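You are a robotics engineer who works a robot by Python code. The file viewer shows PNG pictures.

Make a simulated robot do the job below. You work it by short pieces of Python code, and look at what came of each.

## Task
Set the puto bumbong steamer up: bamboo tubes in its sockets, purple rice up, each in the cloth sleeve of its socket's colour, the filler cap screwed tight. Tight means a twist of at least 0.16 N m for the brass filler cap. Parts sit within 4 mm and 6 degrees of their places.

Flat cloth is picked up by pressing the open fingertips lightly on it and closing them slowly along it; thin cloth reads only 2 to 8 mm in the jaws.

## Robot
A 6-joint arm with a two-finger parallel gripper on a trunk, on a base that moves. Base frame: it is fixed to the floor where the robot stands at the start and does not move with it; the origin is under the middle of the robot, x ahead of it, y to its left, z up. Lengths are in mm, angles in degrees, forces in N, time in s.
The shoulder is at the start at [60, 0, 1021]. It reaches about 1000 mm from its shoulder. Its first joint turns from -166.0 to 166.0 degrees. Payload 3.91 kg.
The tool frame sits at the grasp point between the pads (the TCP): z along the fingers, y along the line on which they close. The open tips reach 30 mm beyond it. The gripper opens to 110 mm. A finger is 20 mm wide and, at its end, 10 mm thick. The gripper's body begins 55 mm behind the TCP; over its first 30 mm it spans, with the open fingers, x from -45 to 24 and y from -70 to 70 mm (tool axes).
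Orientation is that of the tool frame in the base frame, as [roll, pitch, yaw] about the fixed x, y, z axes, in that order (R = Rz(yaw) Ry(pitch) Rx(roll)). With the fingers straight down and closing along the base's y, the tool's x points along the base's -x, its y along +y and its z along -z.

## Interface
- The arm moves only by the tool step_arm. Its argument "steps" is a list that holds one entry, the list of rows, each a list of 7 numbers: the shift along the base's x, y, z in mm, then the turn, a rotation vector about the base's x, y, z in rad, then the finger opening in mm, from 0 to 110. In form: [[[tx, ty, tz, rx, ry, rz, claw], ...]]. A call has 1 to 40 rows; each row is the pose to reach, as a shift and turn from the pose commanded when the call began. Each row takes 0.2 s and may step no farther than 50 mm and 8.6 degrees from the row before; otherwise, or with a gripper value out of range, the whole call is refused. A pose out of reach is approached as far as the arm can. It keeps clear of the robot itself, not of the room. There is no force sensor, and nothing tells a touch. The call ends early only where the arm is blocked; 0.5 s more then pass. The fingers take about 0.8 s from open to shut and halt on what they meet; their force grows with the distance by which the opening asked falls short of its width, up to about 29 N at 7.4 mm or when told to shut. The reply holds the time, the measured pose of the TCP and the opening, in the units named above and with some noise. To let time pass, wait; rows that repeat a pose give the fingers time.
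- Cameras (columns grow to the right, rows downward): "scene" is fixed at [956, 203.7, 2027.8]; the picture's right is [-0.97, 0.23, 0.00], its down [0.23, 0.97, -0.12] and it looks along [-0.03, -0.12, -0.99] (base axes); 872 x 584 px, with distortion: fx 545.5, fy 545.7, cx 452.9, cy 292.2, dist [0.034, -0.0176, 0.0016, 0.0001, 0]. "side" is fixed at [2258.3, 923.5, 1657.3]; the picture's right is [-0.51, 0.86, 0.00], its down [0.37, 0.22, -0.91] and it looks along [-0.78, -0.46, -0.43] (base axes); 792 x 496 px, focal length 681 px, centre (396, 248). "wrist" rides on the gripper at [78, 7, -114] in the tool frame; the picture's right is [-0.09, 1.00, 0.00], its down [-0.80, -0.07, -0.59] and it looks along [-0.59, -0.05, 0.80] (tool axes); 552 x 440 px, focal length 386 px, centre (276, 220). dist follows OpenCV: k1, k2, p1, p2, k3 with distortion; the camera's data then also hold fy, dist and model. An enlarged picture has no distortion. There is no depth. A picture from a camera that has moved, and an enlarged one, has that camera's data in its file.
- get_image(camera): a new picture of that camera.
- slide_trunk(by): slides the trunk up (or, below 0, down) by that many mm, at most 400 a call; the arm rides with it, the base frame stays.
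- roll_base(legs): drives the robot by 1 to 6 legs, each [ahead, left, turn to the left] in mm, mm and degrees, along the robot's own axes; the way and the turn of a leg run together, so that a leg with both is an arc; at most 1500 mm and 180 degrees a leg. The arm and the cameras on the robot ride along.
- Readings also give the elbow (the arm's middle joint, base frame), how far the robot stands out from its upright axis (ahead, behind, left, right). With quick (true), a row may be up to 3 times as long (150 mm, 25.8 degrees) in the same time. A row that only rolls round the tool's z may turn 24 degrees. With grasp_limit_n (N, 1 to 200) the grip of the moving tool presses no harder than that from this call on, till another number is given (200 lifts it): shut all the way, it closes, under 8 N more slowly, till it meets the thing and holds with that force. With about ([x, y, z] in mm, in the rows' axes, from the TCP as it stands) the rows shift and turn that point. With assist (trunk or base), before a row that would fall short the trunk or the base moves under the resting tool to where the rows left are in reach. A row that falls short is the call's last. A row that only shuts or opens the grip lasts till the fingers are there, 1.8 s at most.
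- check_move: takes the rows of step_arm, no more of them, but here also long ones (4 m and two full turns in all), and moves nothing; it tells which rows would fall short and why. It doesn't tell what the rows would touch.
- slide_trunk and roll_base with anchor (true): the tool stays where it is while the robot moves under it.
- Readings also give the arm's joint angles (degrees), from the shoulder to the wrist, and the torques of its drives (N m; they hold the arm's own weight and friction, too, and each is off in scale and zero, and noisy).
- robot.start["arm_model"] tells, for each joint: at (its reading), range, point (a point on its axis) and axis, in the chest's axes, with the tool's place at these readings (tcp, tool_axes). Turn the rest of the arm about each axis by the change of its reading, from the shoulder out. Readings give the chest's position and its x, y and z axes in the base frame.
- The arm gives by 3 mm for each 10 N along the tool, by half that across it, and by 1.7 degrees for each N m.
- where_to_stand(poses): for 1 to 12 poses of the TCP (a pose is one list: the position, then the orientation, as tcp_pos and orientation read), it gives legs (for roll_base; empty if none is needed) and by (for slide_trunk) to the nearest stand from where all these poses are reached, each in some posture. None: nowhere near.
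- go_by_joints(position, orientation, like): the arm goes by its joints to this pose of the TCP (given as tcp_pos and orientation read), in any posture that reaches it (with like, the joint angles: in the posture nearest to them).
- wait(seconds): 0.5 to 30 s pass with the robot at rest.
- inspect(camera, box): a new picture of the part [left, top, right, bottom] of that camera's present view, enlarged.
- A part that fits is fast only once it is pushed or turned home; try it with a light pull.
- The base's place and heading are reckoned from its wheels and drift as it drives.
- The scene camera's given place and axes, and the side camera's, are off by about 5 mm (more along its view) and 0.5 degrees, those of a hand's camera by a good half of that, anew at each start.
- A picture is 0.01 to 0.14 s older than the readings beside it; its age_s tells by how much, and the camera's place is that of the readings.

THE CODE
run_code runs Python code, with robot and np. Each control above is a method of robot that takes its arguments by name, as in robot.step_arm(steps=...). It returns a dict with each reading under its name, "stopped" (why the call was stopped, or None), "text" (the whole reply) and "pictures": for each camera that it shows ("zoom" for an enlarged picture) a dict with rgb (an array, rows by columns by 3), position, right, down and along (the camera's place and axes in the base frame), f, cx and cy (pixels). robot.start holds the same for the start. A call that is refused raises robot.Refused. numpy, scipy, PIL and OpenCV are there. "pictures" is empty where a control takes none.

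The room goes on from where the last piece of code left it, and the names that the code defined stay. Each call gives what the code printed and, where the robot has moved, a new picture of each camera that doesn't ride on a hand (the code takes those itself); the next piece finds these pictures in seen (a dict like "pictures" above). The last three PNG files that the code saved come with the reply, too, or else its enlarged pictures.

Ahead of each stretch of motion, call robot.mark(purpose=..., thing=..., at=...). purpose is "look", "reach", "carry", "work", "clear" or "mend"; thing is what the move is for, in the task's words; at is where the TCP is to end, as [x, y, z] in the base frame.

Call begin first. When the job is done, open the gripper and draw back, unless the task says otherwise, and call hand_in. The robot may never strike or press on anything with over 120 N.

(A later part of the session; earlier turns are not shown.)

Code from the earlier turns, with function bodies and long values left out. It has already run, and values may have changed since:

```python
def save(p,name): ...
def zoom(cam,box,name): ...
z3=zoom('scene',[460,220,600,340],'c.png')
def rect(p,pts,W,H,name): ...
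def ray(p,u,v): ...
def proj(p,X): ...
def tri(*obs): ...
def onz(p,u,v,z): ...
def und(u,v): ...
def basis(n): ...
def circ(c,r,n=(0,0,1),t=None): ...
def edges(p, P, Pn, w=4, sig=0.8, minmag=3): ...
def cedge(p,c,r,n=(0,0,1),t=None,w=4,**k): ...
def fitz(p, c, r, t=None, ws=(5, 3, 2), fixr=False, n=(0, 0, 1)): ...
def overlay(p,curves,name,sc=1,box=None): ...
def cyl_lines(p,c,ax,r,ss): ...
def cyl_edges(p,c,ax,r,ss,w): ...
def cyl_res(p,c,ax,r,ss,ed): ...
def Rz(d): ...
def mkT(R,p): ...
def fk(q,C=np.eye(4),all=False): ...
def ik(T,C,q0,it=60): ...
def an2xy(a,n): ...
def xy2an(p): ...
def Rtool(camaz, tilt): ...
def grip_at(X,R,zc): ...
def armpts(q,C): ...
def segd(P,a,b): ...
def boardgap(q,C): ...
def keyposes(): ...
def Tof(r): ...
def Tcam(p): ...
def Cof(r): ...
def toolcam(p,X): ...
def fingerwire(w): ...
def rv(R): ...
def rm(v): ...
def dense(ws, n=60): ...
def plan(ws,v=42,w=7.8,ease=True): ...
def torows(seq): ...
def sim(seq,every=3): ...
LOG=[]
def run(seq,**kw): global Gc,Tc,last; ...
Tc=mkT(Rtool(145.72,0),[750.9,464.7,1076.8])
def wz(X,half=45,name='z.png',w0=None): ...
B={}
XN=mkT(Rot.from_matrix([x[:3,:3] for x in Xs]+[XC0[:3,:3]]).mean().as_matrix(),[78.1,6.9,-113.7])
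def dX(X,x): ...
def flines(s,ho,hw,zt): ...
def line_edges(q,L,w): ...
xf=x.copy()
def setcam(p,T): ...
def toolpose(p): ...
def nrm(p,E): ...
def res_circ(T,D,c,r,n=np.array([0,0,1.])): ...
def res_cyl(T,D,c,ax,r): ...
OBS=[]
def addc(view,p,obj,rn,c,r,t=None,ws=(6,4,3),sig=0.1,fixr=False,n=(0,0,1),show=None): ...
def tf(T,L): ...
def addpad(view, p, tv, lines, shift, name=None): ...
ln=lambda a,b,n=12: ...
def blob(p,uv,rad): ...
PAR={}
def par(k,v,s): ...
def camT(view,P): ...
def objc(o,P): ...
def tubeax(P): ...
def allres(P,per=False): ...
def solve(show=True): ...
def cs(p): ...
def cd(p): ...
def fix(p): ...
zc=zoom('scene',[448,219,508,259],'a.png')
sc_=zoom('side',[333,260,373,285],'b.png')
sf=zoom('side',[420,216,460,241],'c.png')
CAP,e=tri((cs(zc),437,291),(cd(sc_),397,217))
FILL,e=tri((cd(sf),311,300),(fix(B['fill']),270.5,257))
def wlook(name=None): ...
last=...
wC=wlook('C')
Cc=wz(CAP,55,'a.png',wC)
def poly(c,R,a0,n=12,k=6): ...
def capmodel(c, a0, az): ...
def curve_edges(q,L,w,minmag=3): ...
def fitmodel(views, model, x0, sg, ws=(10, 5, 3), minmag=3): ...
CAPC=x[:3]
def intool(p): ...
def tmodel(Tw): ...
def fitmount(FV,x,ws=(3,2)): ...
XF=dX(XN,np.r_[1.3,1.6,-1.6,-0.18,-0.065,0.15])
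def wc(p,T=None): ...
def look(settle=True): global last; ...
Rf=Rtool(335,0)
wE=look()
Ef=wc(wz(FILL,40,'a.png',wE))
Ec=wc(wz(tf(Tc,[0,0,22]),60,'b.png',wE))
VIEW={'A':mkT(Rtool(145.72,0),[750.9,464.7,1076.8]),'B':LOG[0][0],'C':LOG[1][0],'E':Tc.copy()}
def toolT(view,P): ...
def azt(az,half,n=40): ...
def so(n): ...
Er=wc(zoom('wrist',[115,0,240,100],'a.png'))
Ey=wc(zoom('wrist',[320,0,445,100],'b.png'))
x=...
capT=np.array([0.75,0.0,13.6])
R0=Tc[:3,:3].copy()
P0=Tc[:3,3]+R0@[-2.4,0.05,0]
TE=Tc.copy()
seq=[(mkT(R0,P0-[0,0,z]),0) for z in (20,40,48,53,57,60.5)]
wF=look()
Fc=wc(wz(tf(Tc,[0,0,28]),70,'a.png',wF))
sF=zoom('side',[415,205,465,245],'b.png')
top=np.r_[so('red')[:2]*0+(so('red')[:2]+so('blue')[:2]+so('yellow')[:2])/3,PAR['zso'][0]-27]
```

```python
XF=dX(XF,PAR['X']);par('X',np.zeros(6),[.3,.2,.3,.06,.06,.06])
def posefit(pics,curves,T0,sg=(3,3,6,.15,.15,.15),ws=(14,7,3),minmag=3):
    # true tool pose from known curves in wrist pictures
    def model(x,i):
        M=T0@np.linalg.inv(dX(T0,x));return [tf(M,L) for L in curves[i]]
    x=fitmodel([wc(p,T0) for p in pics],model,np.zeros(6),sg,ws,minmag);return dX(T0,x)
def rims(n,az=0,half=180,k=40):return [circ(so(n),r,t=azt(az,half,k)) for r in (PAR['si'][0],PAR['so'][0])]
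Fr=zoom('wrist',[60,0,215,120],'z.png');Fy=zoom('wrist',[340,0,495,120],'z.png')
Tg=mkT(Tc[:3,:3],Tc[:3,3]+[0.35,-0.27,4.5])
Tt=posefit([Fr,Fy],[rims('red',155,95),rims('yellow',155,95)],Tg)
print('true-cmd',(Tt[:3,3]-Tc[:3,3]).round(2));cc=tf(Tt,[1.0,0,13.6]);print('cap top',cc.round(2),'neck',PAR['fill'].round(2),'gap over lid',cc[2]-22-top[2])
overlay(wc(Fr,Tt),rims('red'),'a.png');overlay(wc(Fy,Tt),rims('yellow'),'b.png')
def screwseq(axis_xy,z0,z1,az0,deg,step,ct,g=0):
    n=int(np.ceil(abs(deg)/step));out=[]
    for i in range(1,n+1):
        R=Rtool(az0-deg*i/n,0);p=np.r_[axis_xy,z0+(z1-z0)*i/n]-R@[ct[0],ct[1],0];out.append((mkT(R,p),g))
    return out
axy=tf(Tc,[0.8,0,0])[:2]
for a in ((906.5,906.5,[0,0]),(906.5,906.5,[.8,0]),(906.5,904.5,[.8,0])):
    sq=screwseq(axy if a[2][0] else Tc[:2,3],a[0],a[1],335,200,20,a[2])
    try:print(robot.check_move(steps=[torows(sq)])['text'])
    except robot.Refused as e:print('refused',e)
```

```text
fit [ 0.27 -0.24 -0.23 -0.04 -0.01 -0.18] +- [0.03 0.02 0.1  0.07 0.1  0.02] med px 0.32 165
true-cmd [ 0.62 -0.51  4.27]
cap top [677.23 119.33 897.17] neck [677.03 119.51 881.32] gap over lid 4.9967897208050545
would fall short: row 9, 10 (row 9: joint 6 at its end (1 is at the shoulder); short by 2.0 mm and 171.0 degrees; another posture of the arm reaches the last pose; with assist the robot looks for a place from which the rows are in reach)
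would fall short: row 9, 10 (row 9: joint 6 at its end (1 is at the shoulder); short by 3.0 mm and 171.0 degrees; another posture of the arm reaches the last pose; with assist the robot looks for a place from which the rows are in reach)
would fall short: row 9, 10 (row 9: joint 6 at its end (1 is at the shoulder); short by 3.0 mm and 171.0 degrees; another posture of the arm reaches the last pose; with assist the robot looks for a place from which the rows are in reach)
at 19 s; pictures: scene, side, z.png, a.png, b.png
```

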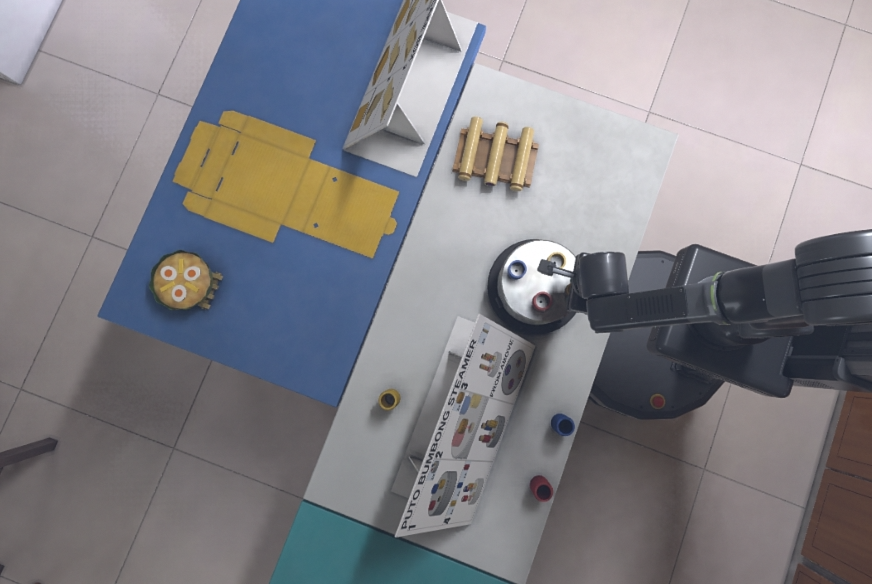

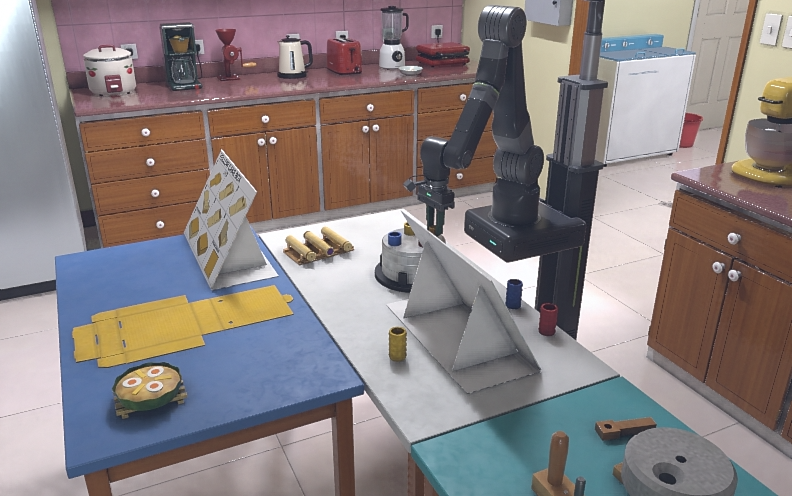

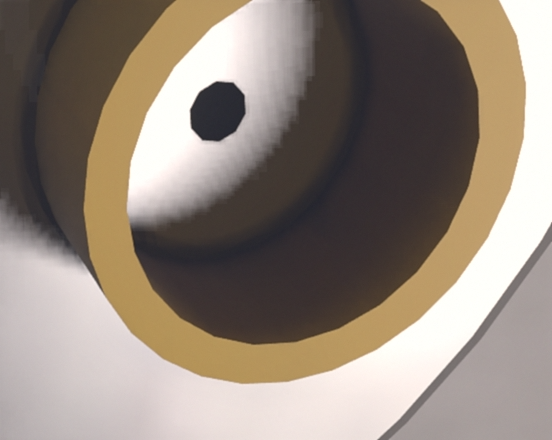

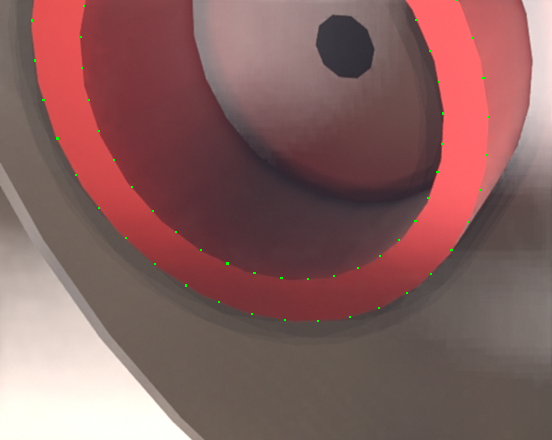

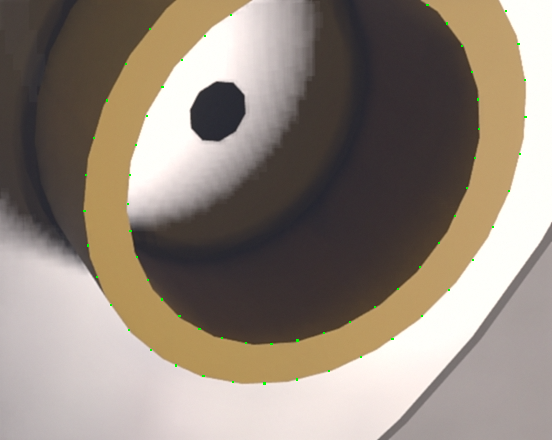

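```python
def torows(seq):
    rows=[];prev=np.zeros(3)
    for T,g in seq:
        v=rv(T[:3,:3]@Tc[:3,:3].T);a=np.linalg.norm(v)
        if a>1e-6:
            alt=v*(a-2*np.pi)/a
            if np.linalg.norm(alt-prev)<np.linalg.norm(v-prev):v=alt
        prev=v;rows.append([*map(float,T[:3,3]-Tc[:3,3]),*map(float,v),float(np.clip(g,0,110))])
    return rows
sq=screwseq(axy,906.5,906.0,335,176,16,[.8,0])
print(robot.check_move(steps=[torows(sq)])['text'])
robot.mark(purpose='work',thing='brass filler cap',at=[676,120,907])
try:
    r=run(sq,grasp_limit_n=20)
except robot.Refused as e:
    print('refused',e)
wG=look(False);Gc_=wc(wz(tf(Tc,[0,0,28]),70,'a.png',wG));sG=zoom('side',[415,205,465,245],'b.png')
```

```text
every row is in reach
t 21.5 stopped None tcp [675.7, 118.9, 908.3] err [-1.5 -0.7  2.3] [-0.   0.   0.2] grip 30.6 
 q [-24.4, 26.5, 0.0, 115.4, -0.1, 38.2, 11.0] tau [1.58, -11.11, 0.66, -3.27, -0.38, -0.21, 0.15] chest [312.7, 273.0, 1020.9] []
cam-tool vs cmd [-1.3  0.1  3. ] [-0.03  0.05  0.11] read vs cmd [-1.5 -0.7  2.3] [-0.   0.   0.2] grip 30.6
at 22 s; pictures: scene, side, w.png, a.png, b.png
```

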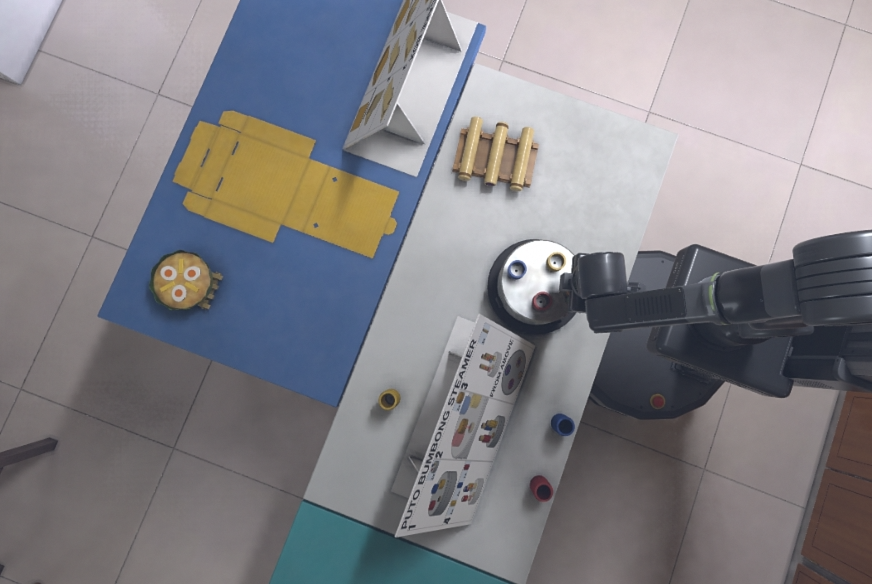

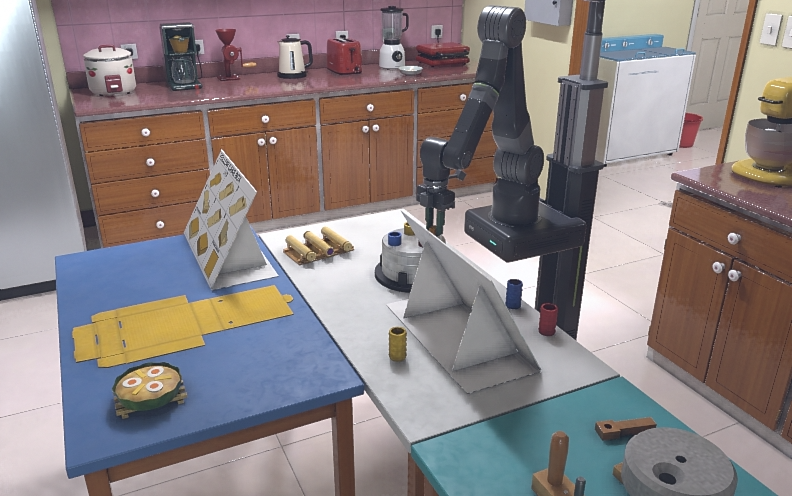

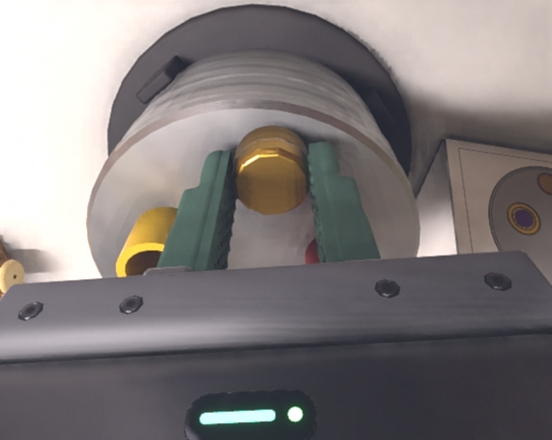

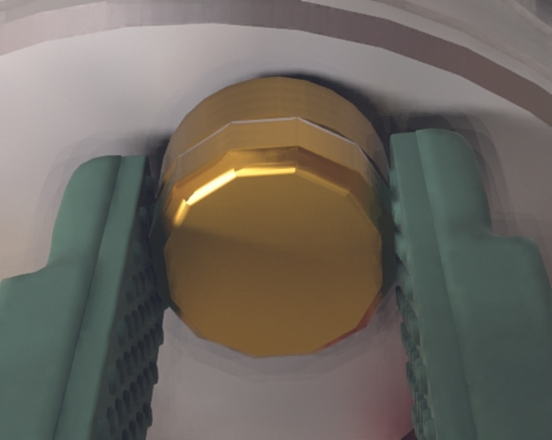

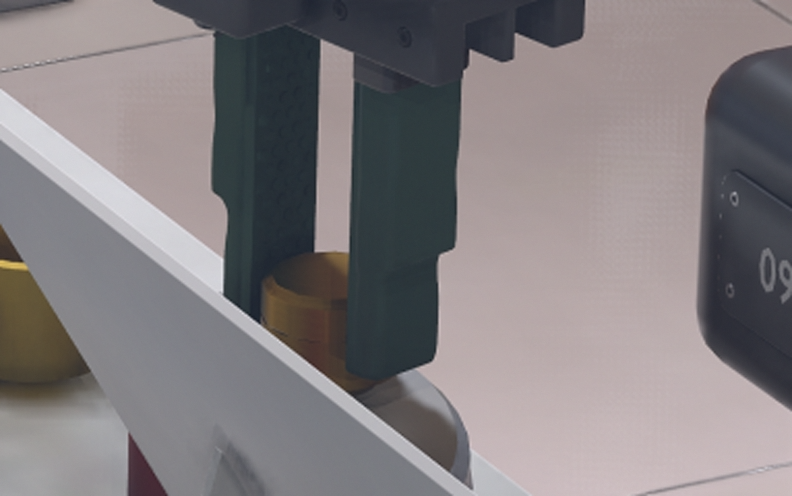

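```python
def capin(p,az):
    q=wc(p);x=fitmodel([q],lambda x,i:capmodel(x[:3],x[3],az)[1:-2]+capmodel(x[:3],x[3],az)[-1:],np.r_[tf(Tc,[0.9,0,13.6]),(az+14.1)%30],[3,3,3,6],ws=(5,3))
    print('cap in tool',tf(np.linalg.inv(Tc),x[:3]).round(2),'flat angle vs hand',round((x[3]-az)%30,1));return x
capin(Gc_,159)
axy=tf(TE,[-2.4+0.5,0.05,0])[:2]
sq=screwseq(axy,906.0,906.0,159,94,16,[.5,0])
r=run(sq);wG=look(False);Gc_=wc(wz(tf(Tc,[0,0,28]),70,'a.png',wG));sG2=zoom('side',[415,205,465,245],'b.png');capin(Gc_,65)
```

```text
Traceback (most recent call last):
  File "code32", line 4, in <module>
    capin(Gc_,159)
    ~~~~~^^^^^^^^^
  File "code32", line 2, in capin
    q=wc(p);x=fitmodel([q],lambda x,i:capmodel(x[:3],x[3],az)[1:-2]+capmodel(x[:3],x[3],az)[-1:],np.r_[tf(Tc,[0.9,0,13.6]),(az+14.1)%30],[3,3,3,6],ws=(5,3))
              ~~~~~~~~^^^^^^^^^^^^^^^^^^^^^^^^^^^^^^^^^^^^^^^^^^^^^^^^^^^^^^^^^^^^^^^^^^^^^^^^^^^^^^^^^^^^^^^^^^^^^^^^^^^^^^^^^^^^^^^^^^^^^^^^^^^^^^^^^^^^^^
  File "code24", line 19, in fitmodel
    s=least_squares(f,x,loss='cauchy',f_scale=1.5);x=s.x
  File "code24", line 18, in f
    return np.concatenate([((proj(q,L)-E)*N).sum(1)[ok]/0.5 for i,q in enumerate(views) for L,(E,N,ok) in zip(model(x,i),ED[i])]+[(x-x0)/sg])
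                             ~~~~~~~~~^~
ValueError: operands could not be broadcast together with shapes (12,2) (6,2)
at 22 s; pictures: none, as the robot has not moved
```

```python
def capm2(c,da,az):
    Ls=poly(c-[0,0,2.4],15.9,az+15+da)[3:8]
    t=np.radians(az+np.linspace(-55,55,12));return Ls+[c-[0,0,22]+15.9*np.c_[np.cos(t),np.sin(t),0*t]]+[poly(c-[0,0,9.7],15.9,az+15+da)[k] for k in (0,10,11)]
def capin(p,az,da=-1):
    q=wc(p);x=fitmodel([q],lambda x,i:capm2(x[:3],x[3],az),np.r_[tf(Tc,[0.9,0,13.6]),da],[3,3,3,6],ws=(5,3))
    print('cap in tool',tf(np.linalg.inv(Tc),x[:3]).round(2),'flats vs hand',round(x[3],1));overlay(q,capm2(x[:3],x[3],az),'a.png',2);return x
capin(Gc_,159)
axy=tf(TE,[-2.4+0.5,0.05,0])[:2]
sq=screwseq(axy,906.0,906.0,159,94,16,[.5,0])
r=run(sq);wG=look(False);Gc_=wc(wz(tf(Tc,[0,0,28]),70,'a.png',wG));sG2=zoom('side',[415,205,465,245],'b.png');capin(Gc_,65)
```

```text
fit [675.62 120.26 892.87  -0.94] +- [0.05 0.04 0.1  0.42] med px 0.26 62
cap in tool [ 1.67  0.02 13.13] flats vs hand -0.9
t 23.2 stopped None tcp [675.2, 118.7, 907.9] err [-0.7 -0.9  1.9] [0.04 0.09 0.1 ] grip 30.6 
 q [-24.4, 26.4, 0.0, 115.5, 0.0, 38.2, 105.0] tau [0.11, -12.42, 0.52, -2.35, -0.11, 0.12, 0.15] chest [313.0, 272.5, 1020.9] []
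cam-tool vs cmd [ 0.7 -1.2  2.9] [-0.16  0.08 -0.03] read vs cmd [-0.7 -0.9  1.9] [0.04 0.09 0.1 ] grip 30.6
fit [676.66 121.11 892.99  -0.86] +- [0.04 0.05 0.1  0.41] med px 0.26 63
cap in tool [ 1.67  0.01 13.01] flats vs hand -0.9
at 23 s; pictures: scene, side, w.png, b.png, a.png
```

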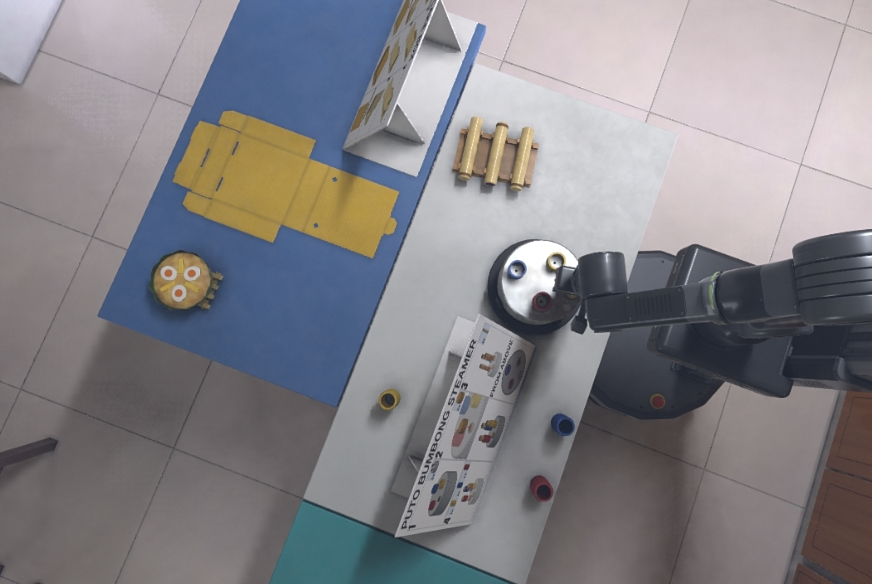

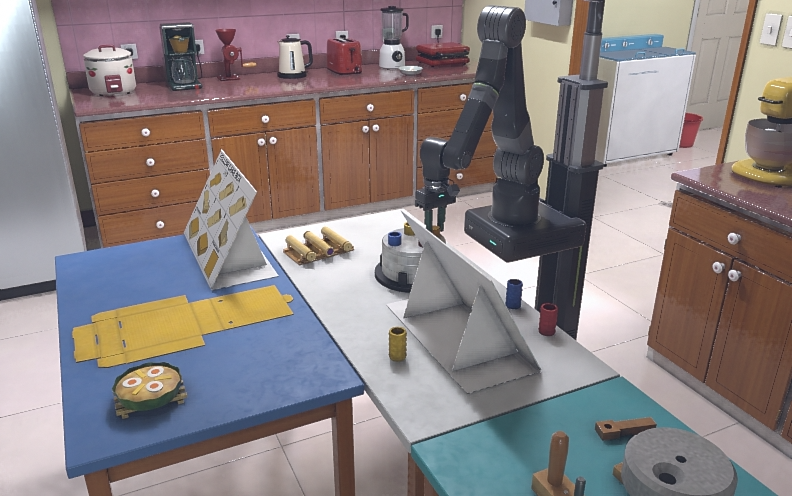

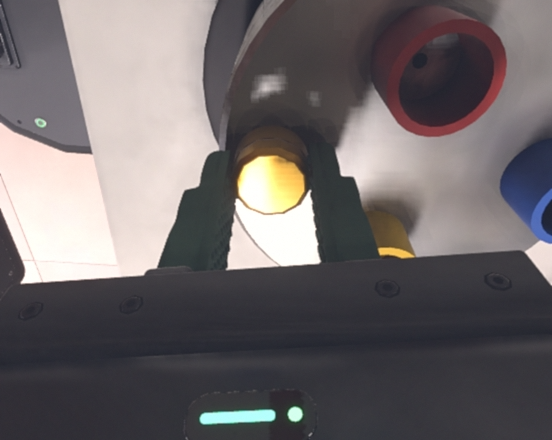

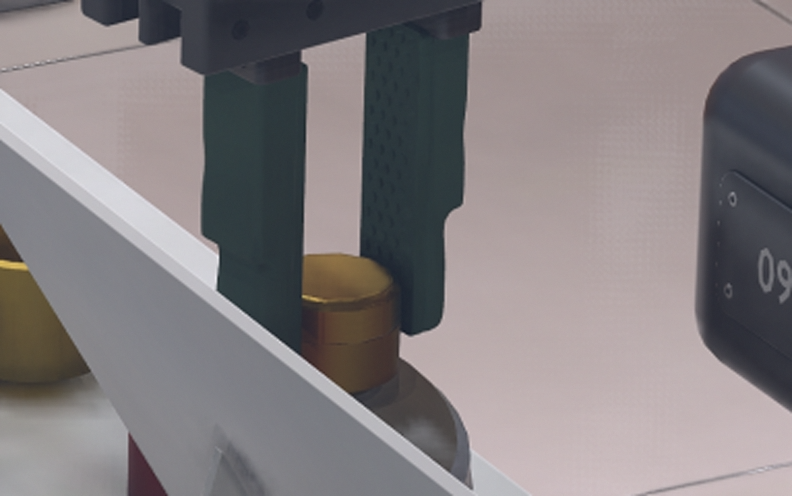

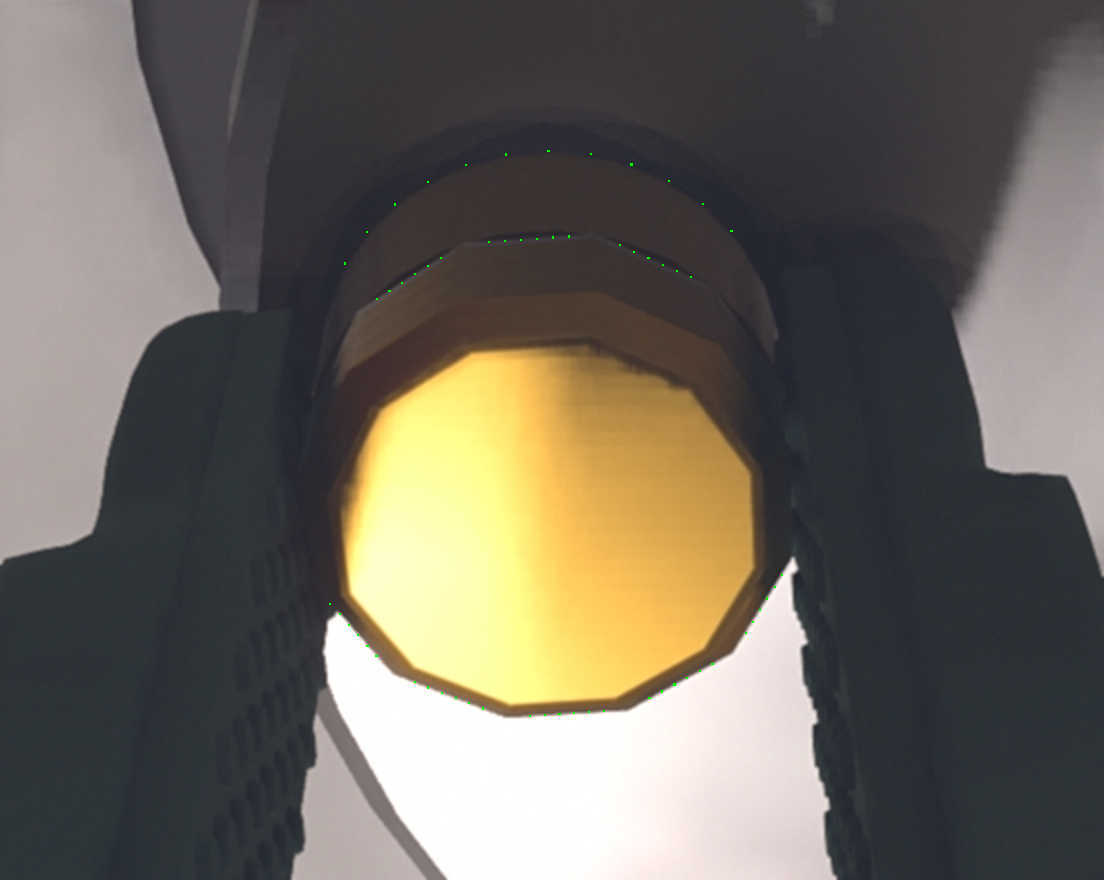

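```python
sq=screwseq(axy,906.0,906.0,65,64,13,[.6,0])
r=run(sq);wG=look(False);Gc_=wc(wz(tf(Tc,[0,0,28]),70,'a.png',wG));sG3=zoom('side',[415,205,465,245],'b.png');capin(Gc_,1)
```

```text
t 24.5 stopped None tcp [675.4, 119.4, 907.4] err [-0.2 -0.6  1.4] [0.1 0.  0.3] grip 30.6 
 q [-24.4, 26.4, 0.0, 115.6, 0.1, 38.0, 168.8] tau [0.35, -12.11, 0.59, -2.58, 0.01, 0.12, 0.15] chest [313.0, 272.6, 1020.9] []
cam-tool vs cmd [0.4 0.4 3.8] [ 0.05 -0.02  0.16] read vs cmd [-0.2 -0.6  1.4] [0.1 0.  0.3] grip 30.6
fit [677.21 120.07 893.    -0.79] +- [0.06 0.02 0.1  0.44] med px 0.31 64
cap in tool [ 1.65  0.01 13.  ] flats vs hand -0.8
at 25 s; pictures: scene, side, w.png, b.png, a.png
```

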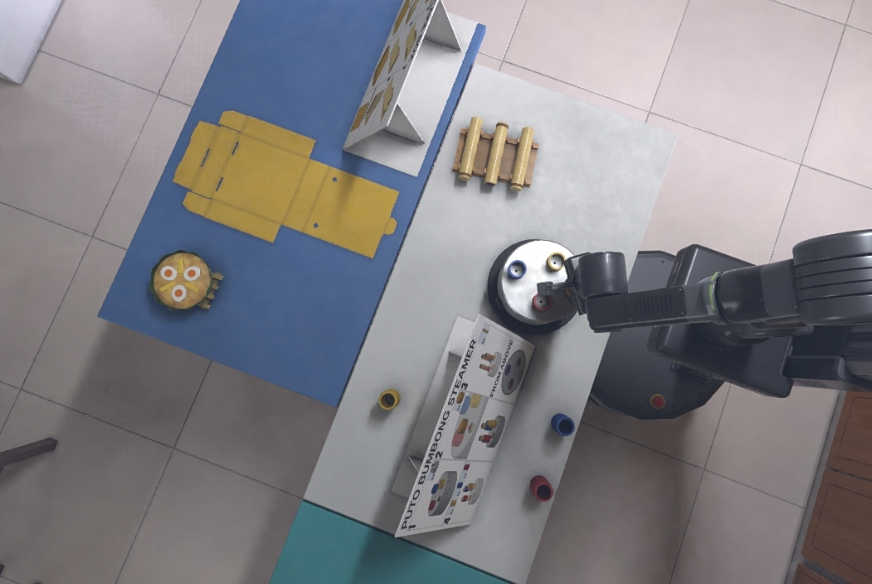

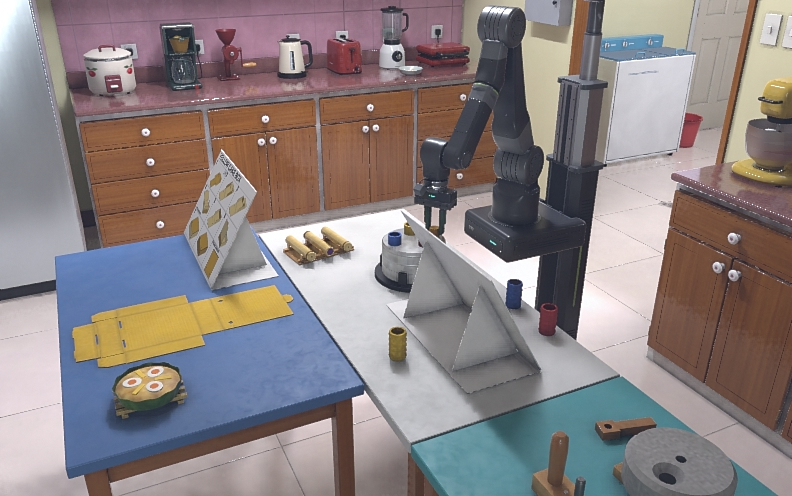

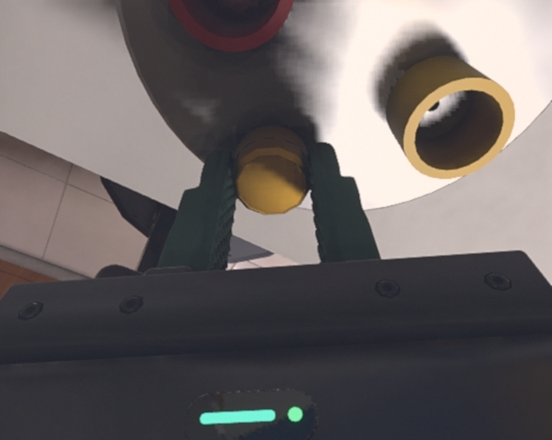

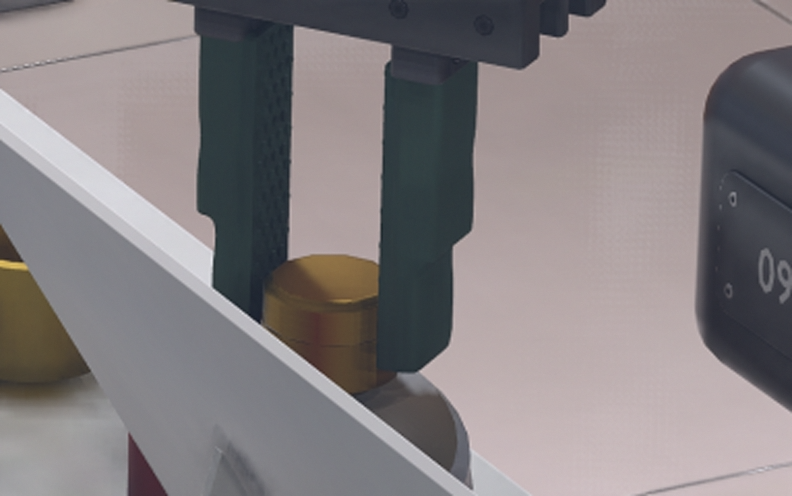

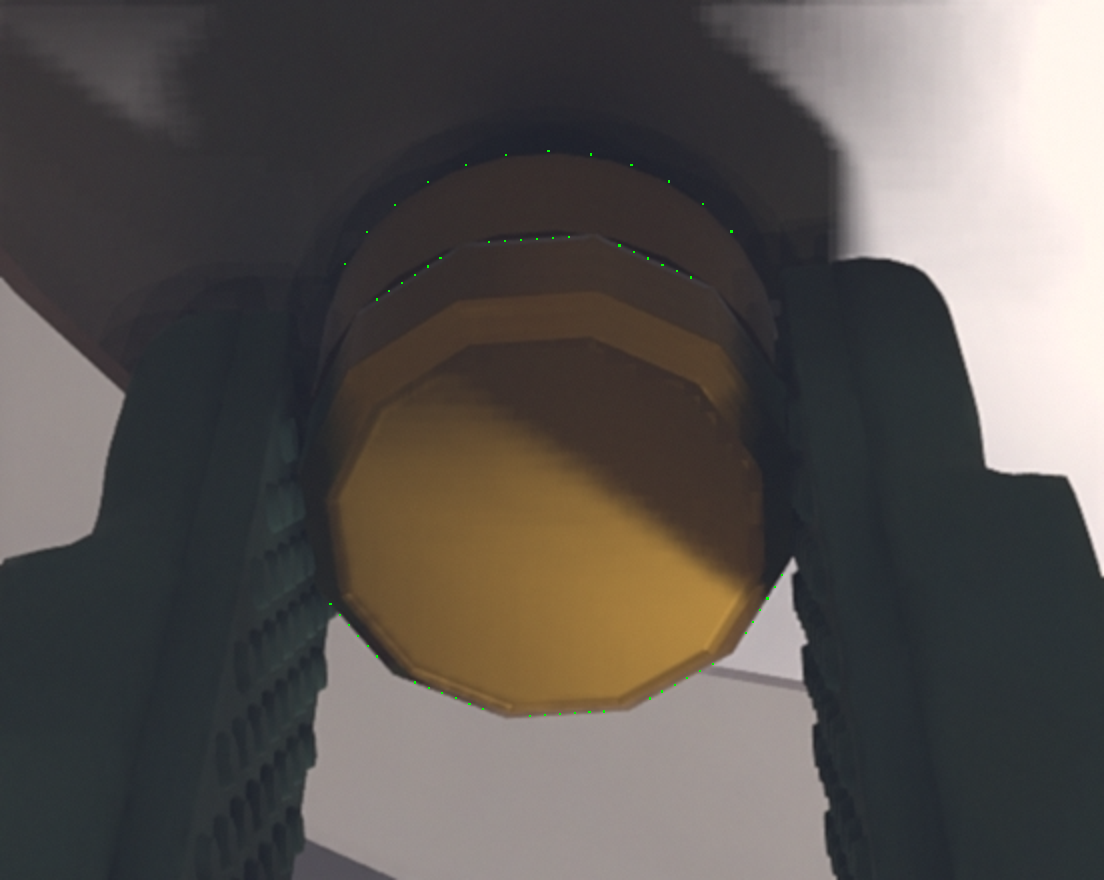

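```python
for p,ang in ((sF,0),(sG,176),(sG2,270),(sG3,334)):
    q=cd(p);c=PAR['fill'];az=np.degrees(np.arctan2(*(q['position']-c)[1::-1]))
    x=fitmodel([q],lambda x,i:[circ([c[0],c[1],x[0]],13.1,t=azt(az+180+8,18,10))],[896.3],[5],ws=(7,4));print(ang,x)
Gy=zoom('wrist',[375,60,530,185],'z.png');Gr=zoom('wrist',[160,0,300,110],'z.png')
Tg=mkT(Tc[:3,:3],Tc[:3,3]+[0.5,-0.4,2.5])
Tt=posefit([Gy,Gr],[rims('yellow'),rims('red',181,60)],Tg)
print('true-cmd',(Tt[:3,3]-Tc[:3,3]).round(2));cc=tf(Tt,[1.65,0,13.0]);print('cap top',cc.round(2),'gap over lid',cc[2]-22-top[2])
```

```text
fit [896.44] +- [0.05] med px 0.1 11
0 [896.44427105]
fit [895.64] +- [0.05] med px 0.26 11
176 [895.63529183]
fit [895.23] +- [0.05] med px 0.33 11
270 [895.2338178]
fit [895.05] +- [0.05] med px 0.26 11
334 [895.05296886]
fit [ 0.29 -0.27  0.76  0.05  0.03  0.59] +- [0.03 0.02 0.11 0.07 0.08 0.02] med px 0.33 165
true-cmd [ 0.79 -0.67  3.26]
cap top [677.99 119.43 896.26] gap over lid 4.089027267018878
at 25 s; pictures: z.png
```

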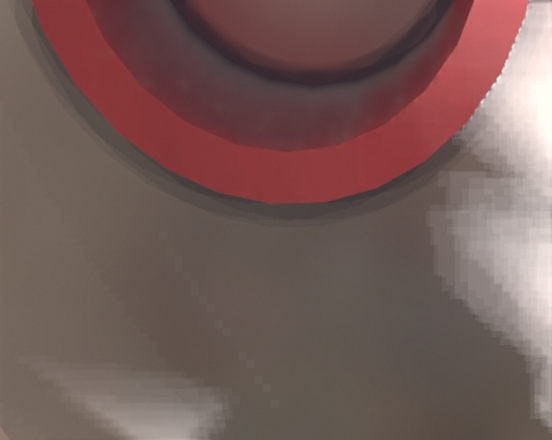

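```python
axy=np.array([676.3,120.0])
T1=mkT(Rtool(1,0),np.r_[axy,906.5])
sq=[(Tc.copy(),44)]+screwseq(axy,906.5,906.5,1,-240,22,[0,0],44)
robot.mark(purpose='work',thing='brass filler cap',at=[676,120,906])
print(robot.check_move(steps=[torows(sq)])['text'])
r=run(sq);wH=look()
Hc=wc(wz(tf(Tc,[0,0,24]),70,'a.png',wH))
x=fitmodel([Hc],lambda x,i:capm2(x[:3],x[3],241),np.r_[tf(Tc,[0.5,0,11]),-1],[3,3,3,6],ws=(12,5,3));overlay(Hc,capm2(x[:3],x[3],241),'a.png',2);print(tf(np.linalg.inv(Tc),x[:3]))
```

```text
every row is in reach
t 27.8 stopped None tcp [676.5, 118.7, 906.9] err [ 0.2 -1.3  0.4] [-0.09  0.05  0.1 ] grip 44.4 
 q [-24.6, 26.8, 0.0, 115.6, -0.2, 37.6, -70.6] tau [1.04, -14.29, 0.39, -4.61, -0.44, 0.01, 0.14] chest [313.2, 272.6, 1020.8] []
cam-tool vs cmd [-1.  -1.2 -0.7] [-0.08  0.05 -0.17] read vs cmd [-1.2 -0.3 -0.6] [-0.14 -0.04 -0.1 ] grip 44.4
fit [676.16 119.   894.45  -0.46] +- [0.04 0.06 0.13 0.48] med px 0.36 61
[ 0.94345106 -0.35771948 12.05027559]
at 28 s; pictures: scene, side, w.png, a.png
```

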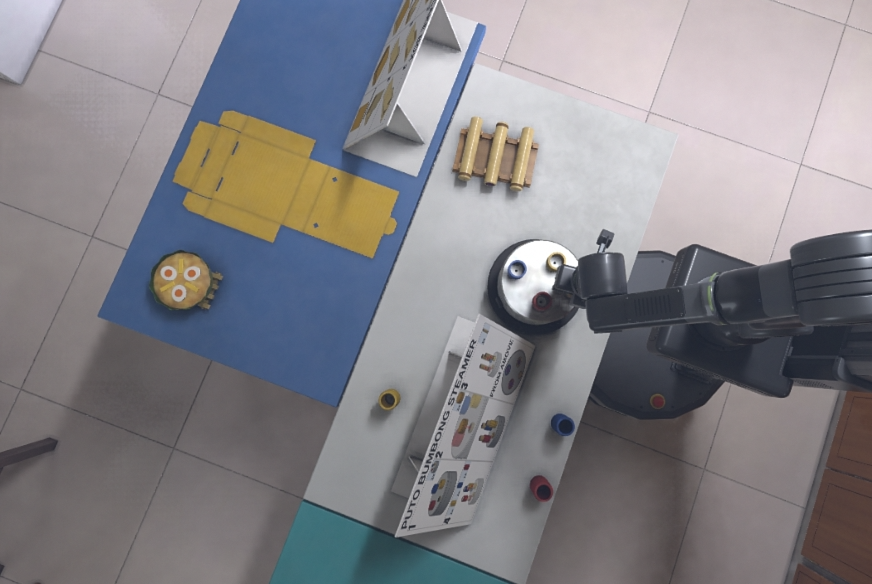

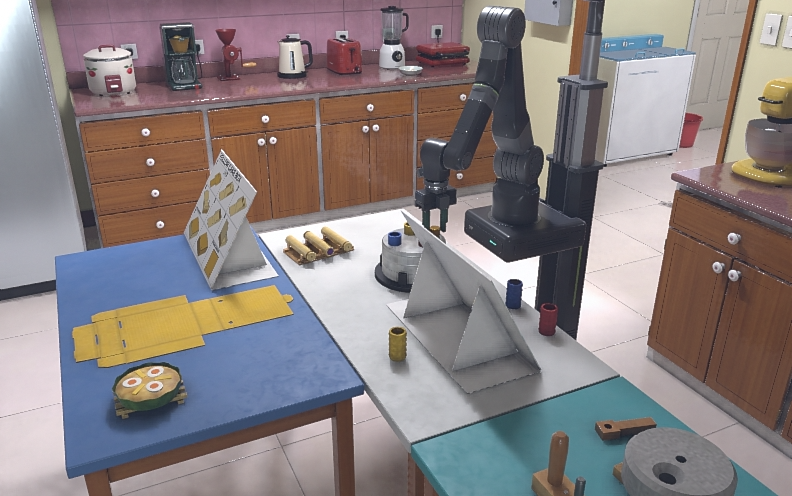

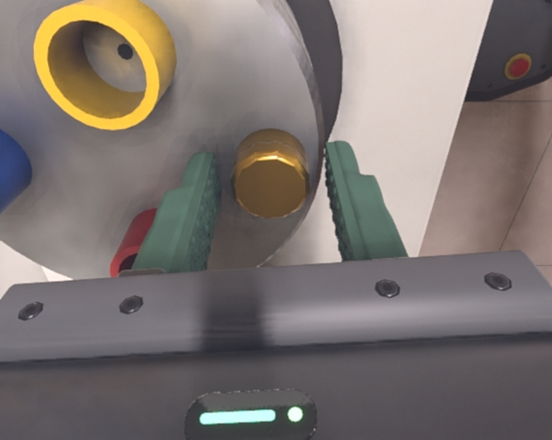

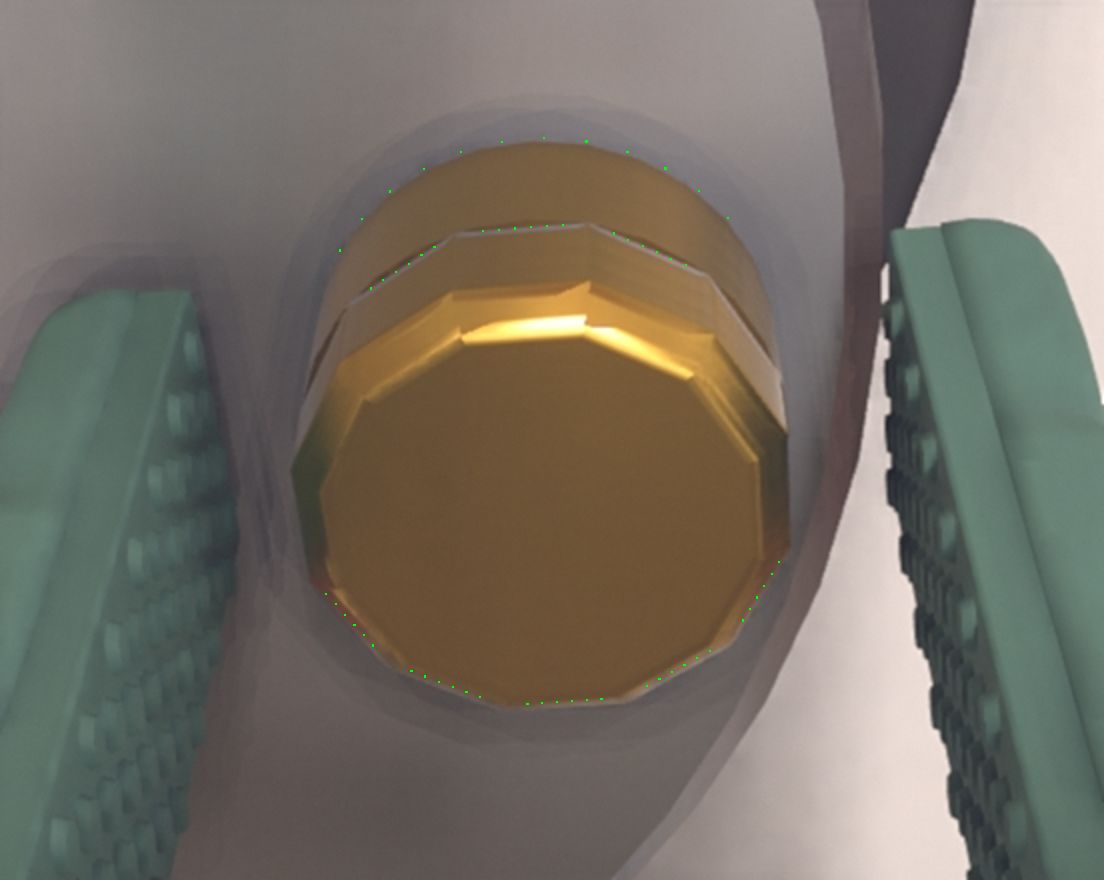

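```python
Hy=wc(zoom('wrist',[20,0,190,138],'z.png'));VIEW['H']=Tc.copy();par('vH',np.zeros(6),[.4,.4,.4,.08,.08,.08])
o=addc('H',Hy,'so_yellow','si',so('yellow'),15.07,ws=(8,4,3),sig=.05);o=addc('H',Hy,'so_yellow','so',o[0],18.9,ws=(3,2),sig=.05)
az=241;z=906.5;axy=np.array([676.4,119.6])
pre=[(mkT(Rtool(az,0),np.r_[axy,z]),44),(mkT(Rtool(az,0),np.r_[axy,z]),0)]
for k in range(4):
    sq=pre+screwseq(axy,z,z-0.4,az,59.5,12,[0,0]);pre=[];az-=59.5;z-=0.4
    r=run(sq);wG=look(False);Gc_=wc(wz(tf(Tc,[0,0,26]),70,'a.png',wG));x=capin(Gc_,az)
    if abs(x[3])>3 or abs(r['joint torques'][6]-0.14)>0.1 or r['stopped']:break
sG4=zoom('side',[415,205,465,245],'b.png');print(az)
```

```text
H so_yellow si (array([695.71,  51.99, 897.17]), np.float64(14.98), 0.25, 72) 64
H so_yellow so (array([695.71,  51.99, 897.17]), np.float64(18.81), 0.29, 71) 70
t 30.7 stopped None tcp [674.9, 119.4, 906.0] err [-1.5 -0.2 -0.1] [ 0.09  0.2  -0.  ] grip 30.7 
 q [-24.4, 26.8, 0.0, 115.5, 0.1, 37.9, -11.4] tau [1.37, -13.89, 0.42, -5.6, -1.01, -0.27, 0.08] chest [313.0, 272.9, 1020.8] []
cam-tool vs cmd [-0.9 -0.5  0. ] [ 0.09  0.12 -0.22] read vs cmd [-1.5 -0.2 -0.1] [ 0.09  0.2  -0.  ] grip 30.7
fit [676.31 119.84 892.59  -2.84] +- [0.1  0.04 0.17 1.24] med px 0.28 28
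cap in tool [ 0.09  0.24 13.51] flats vs hand -2.8
t 32.0 stopped None tcp [675.2, 119.8, 905.8] err [-1.2  0.2  0.1] [ 0.06  0.28 -0.1 ] grip 30.7 
 q [-24.4, 26.8, 0.0, 115.5, 0.2, 37.9, 48.1] tau [1.72, -14.94, 0.45, -5.13, -0.83, -0.51, 0.11] chest [313.0, 273.0, 1020.9] []
cam-tool vs cmd [-2.  -0.5  0.5] [-0.02  0.21 -0.31] read vs cmd [-1.2  0.2  0.1] [ 0.06  0.28 -0.1 ] grip 30.7
fit [676.5  118.54 890.53  -0.89] +- [0.06 0.3  0.42 0.89] med px 0.13 21
cap in tool [-0.95 -0.48 15.17] flats vs hand -0.9
t 33.3 stopped None tcp [675.6, 119.8, 905.5] err [-0.8  0.2  0.2] [ 0.18  0.13 -0.3 ] grip 30.7 
 q [-24.4, 26.9, 0.0, 115.5, 0.3, 37.7, 107.6] tau [1.6, -13.28, 0.56, -3.68, -0.49, 0.16, 0.1] chest [313.1, 272.9, 1020.9] []
cam-tool vs cmd [-0.2  0.1  1. ] [ 0.09  0.08 -0.27] read vs cmd [-0.8  0.2  0.2] [ 0.18  0.13 -0.3 ] grip 30.7
fit [675.77 119.34 890.45  -1.11] +- [0.07 0.15 0.22 0.96] med px 0.31 28
cap in tool [-0.53 -0.44 14.85] flats vs hand -1.1
t 34.6 stopped None tcp [676.5, 118.7, 905.2] err [ 0.1 -0.9  0.3] [ 0.3  -0.08 -0.1 ] grip 30.7 
 q [-24.3, 26.9, 0.0, 115.5, 0.4, 37.5, 166.8] tau [1.86, -13.3, 0.49, -3.65, -0.5, -0.09, 0.1] chest [313.1, 272.9, 1020.9] []
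cam-tool vs cmd [0.3 1.  0.8] [ 0.27 -0.09 -0.24] read vs cmd [ 0.1 -0.9  0.3] [ 0.3  -0.08 -0.1 ] grip 30.7
fit [675.55 119.83 889.55  -3.01] +- [0.13 0.04 0.2  0.82] med px 0.35 33
cap in tool [-0.84 -0.27 15.35] flats vs hand -3.0
3.0
at 35 s; pictures: scene, side, w.png, a.png, b.png
```

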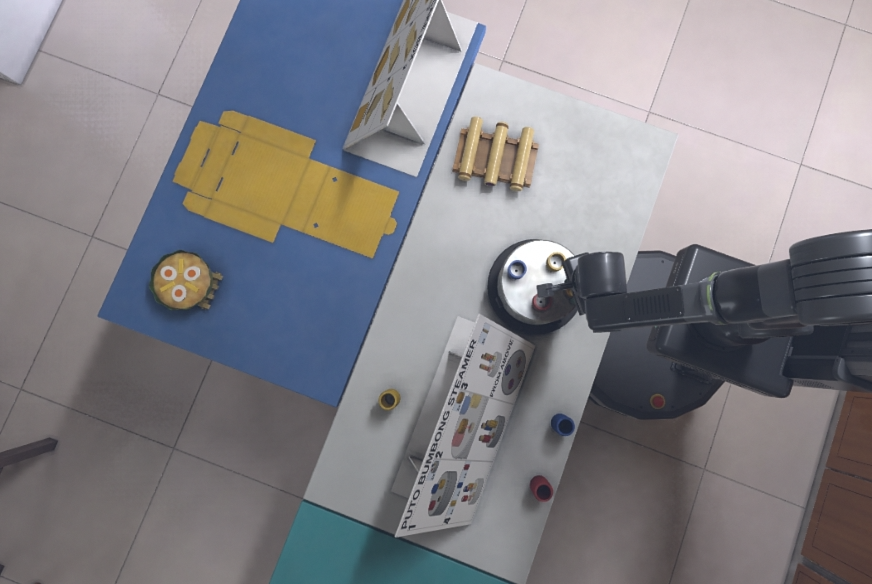

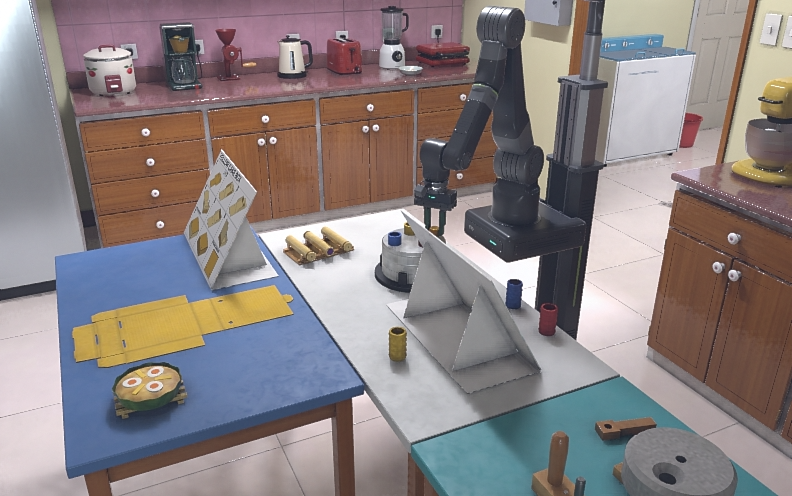

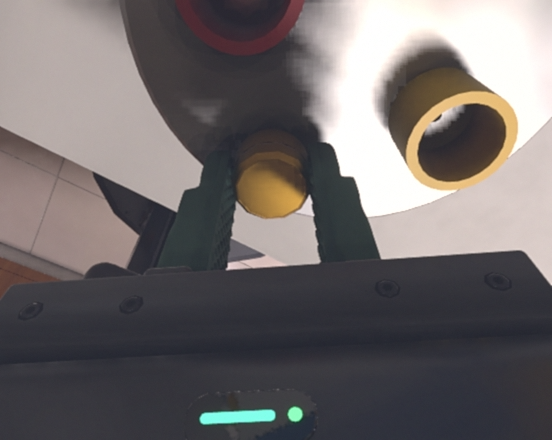

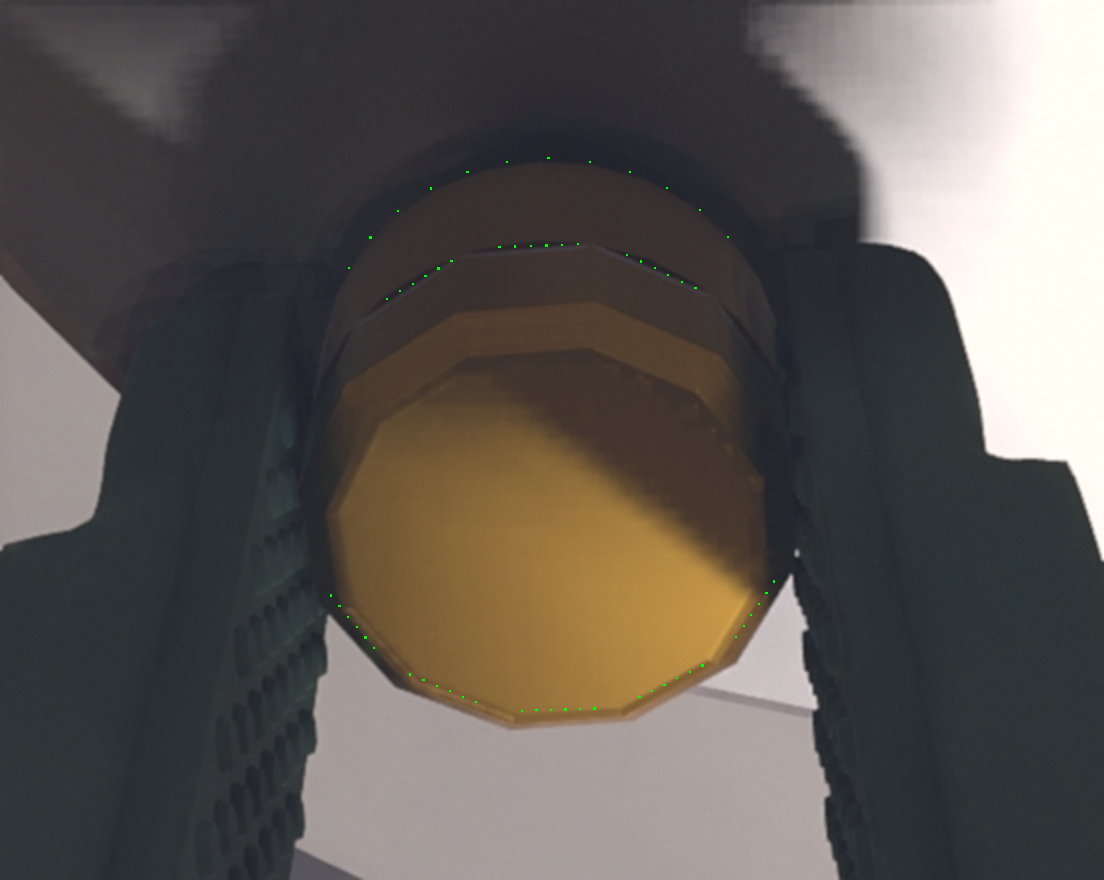

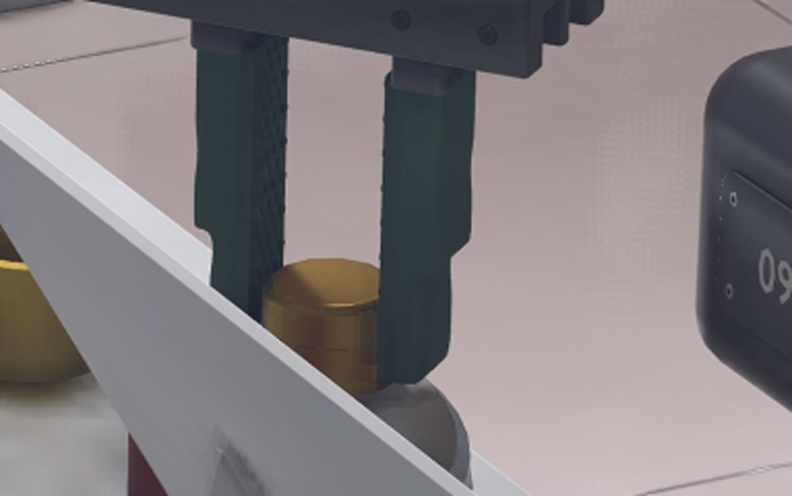

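```python
def capz(p):
    q=cd(p);c=PAR['fill'];a=np.degrees(np.arctan2(*(q['position']-c)[1::-1]))
    return fitmodel([q],lambda x,i:[circ([c[0],c[1],x[0]],13.1,t=azt(a+188,18,10))],[893.5],[5],ws=(7,4))[0]
print(capz(sG4))
axy=np.array([676.4,119.7]);z=905.5
sq=[(Tc.copy(),44)]+screwseq(axy,904.9,z,3,-330,22,[0,0],44)
robot.mark(purpose='work',thing='brass filler cap',at=[676,120,905])
r=run(sq);wI=look(False);az=333
Ic=wc(wz(tf(Tc,[0,0,24]),70,'a.png',wI))
x=fitmodel([Ic],lambda x,i:capm2(x[:3],x[3],az),np.r_[tf(Tc,[0.9,0,12]),-1],[3,3,3,6],ws=(10,5,3));overlay(Ic,capm2(x[:3],x[3],az),'a.png',2);print(tf(np.linalg.inv(Tc),x[:3]))
```

```text
fit [894.06] +- [0.05] med px 0.22 11
894.0626206779203
t 38.7 stopped None tcp [676.0, 118.6, 904.9] err [-0.4 -1.1 -0.6] [-0.13 -0.04  0.1 ] grip 44.7 
 q [-24.5, 26.8, 0.0, 115.7, -0.1, 37.4, -162.7] tau [1.1, -14.37, 0.49, -4.5, -0.47, 0.15, 0.19] chest [313.1, 272.6, 1020.8] []
cam-tool vs cmd [ 0.3 -0.1 -0.3] [-0.11  0.01 -0.12] read vs cmd [-0.4 -1.1 -0.6] [-0.13 -0.04  0.1 ] grip 44.7
fit [678.28 118.97 894.41  -0.63] +- [0.05 0.04 0.1  0.4 ] med px 0.3 64
[ 2.01148141 -0.20093356 11.08765609]
at 39 s; pictures: scene, side, w.png, a.png
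```

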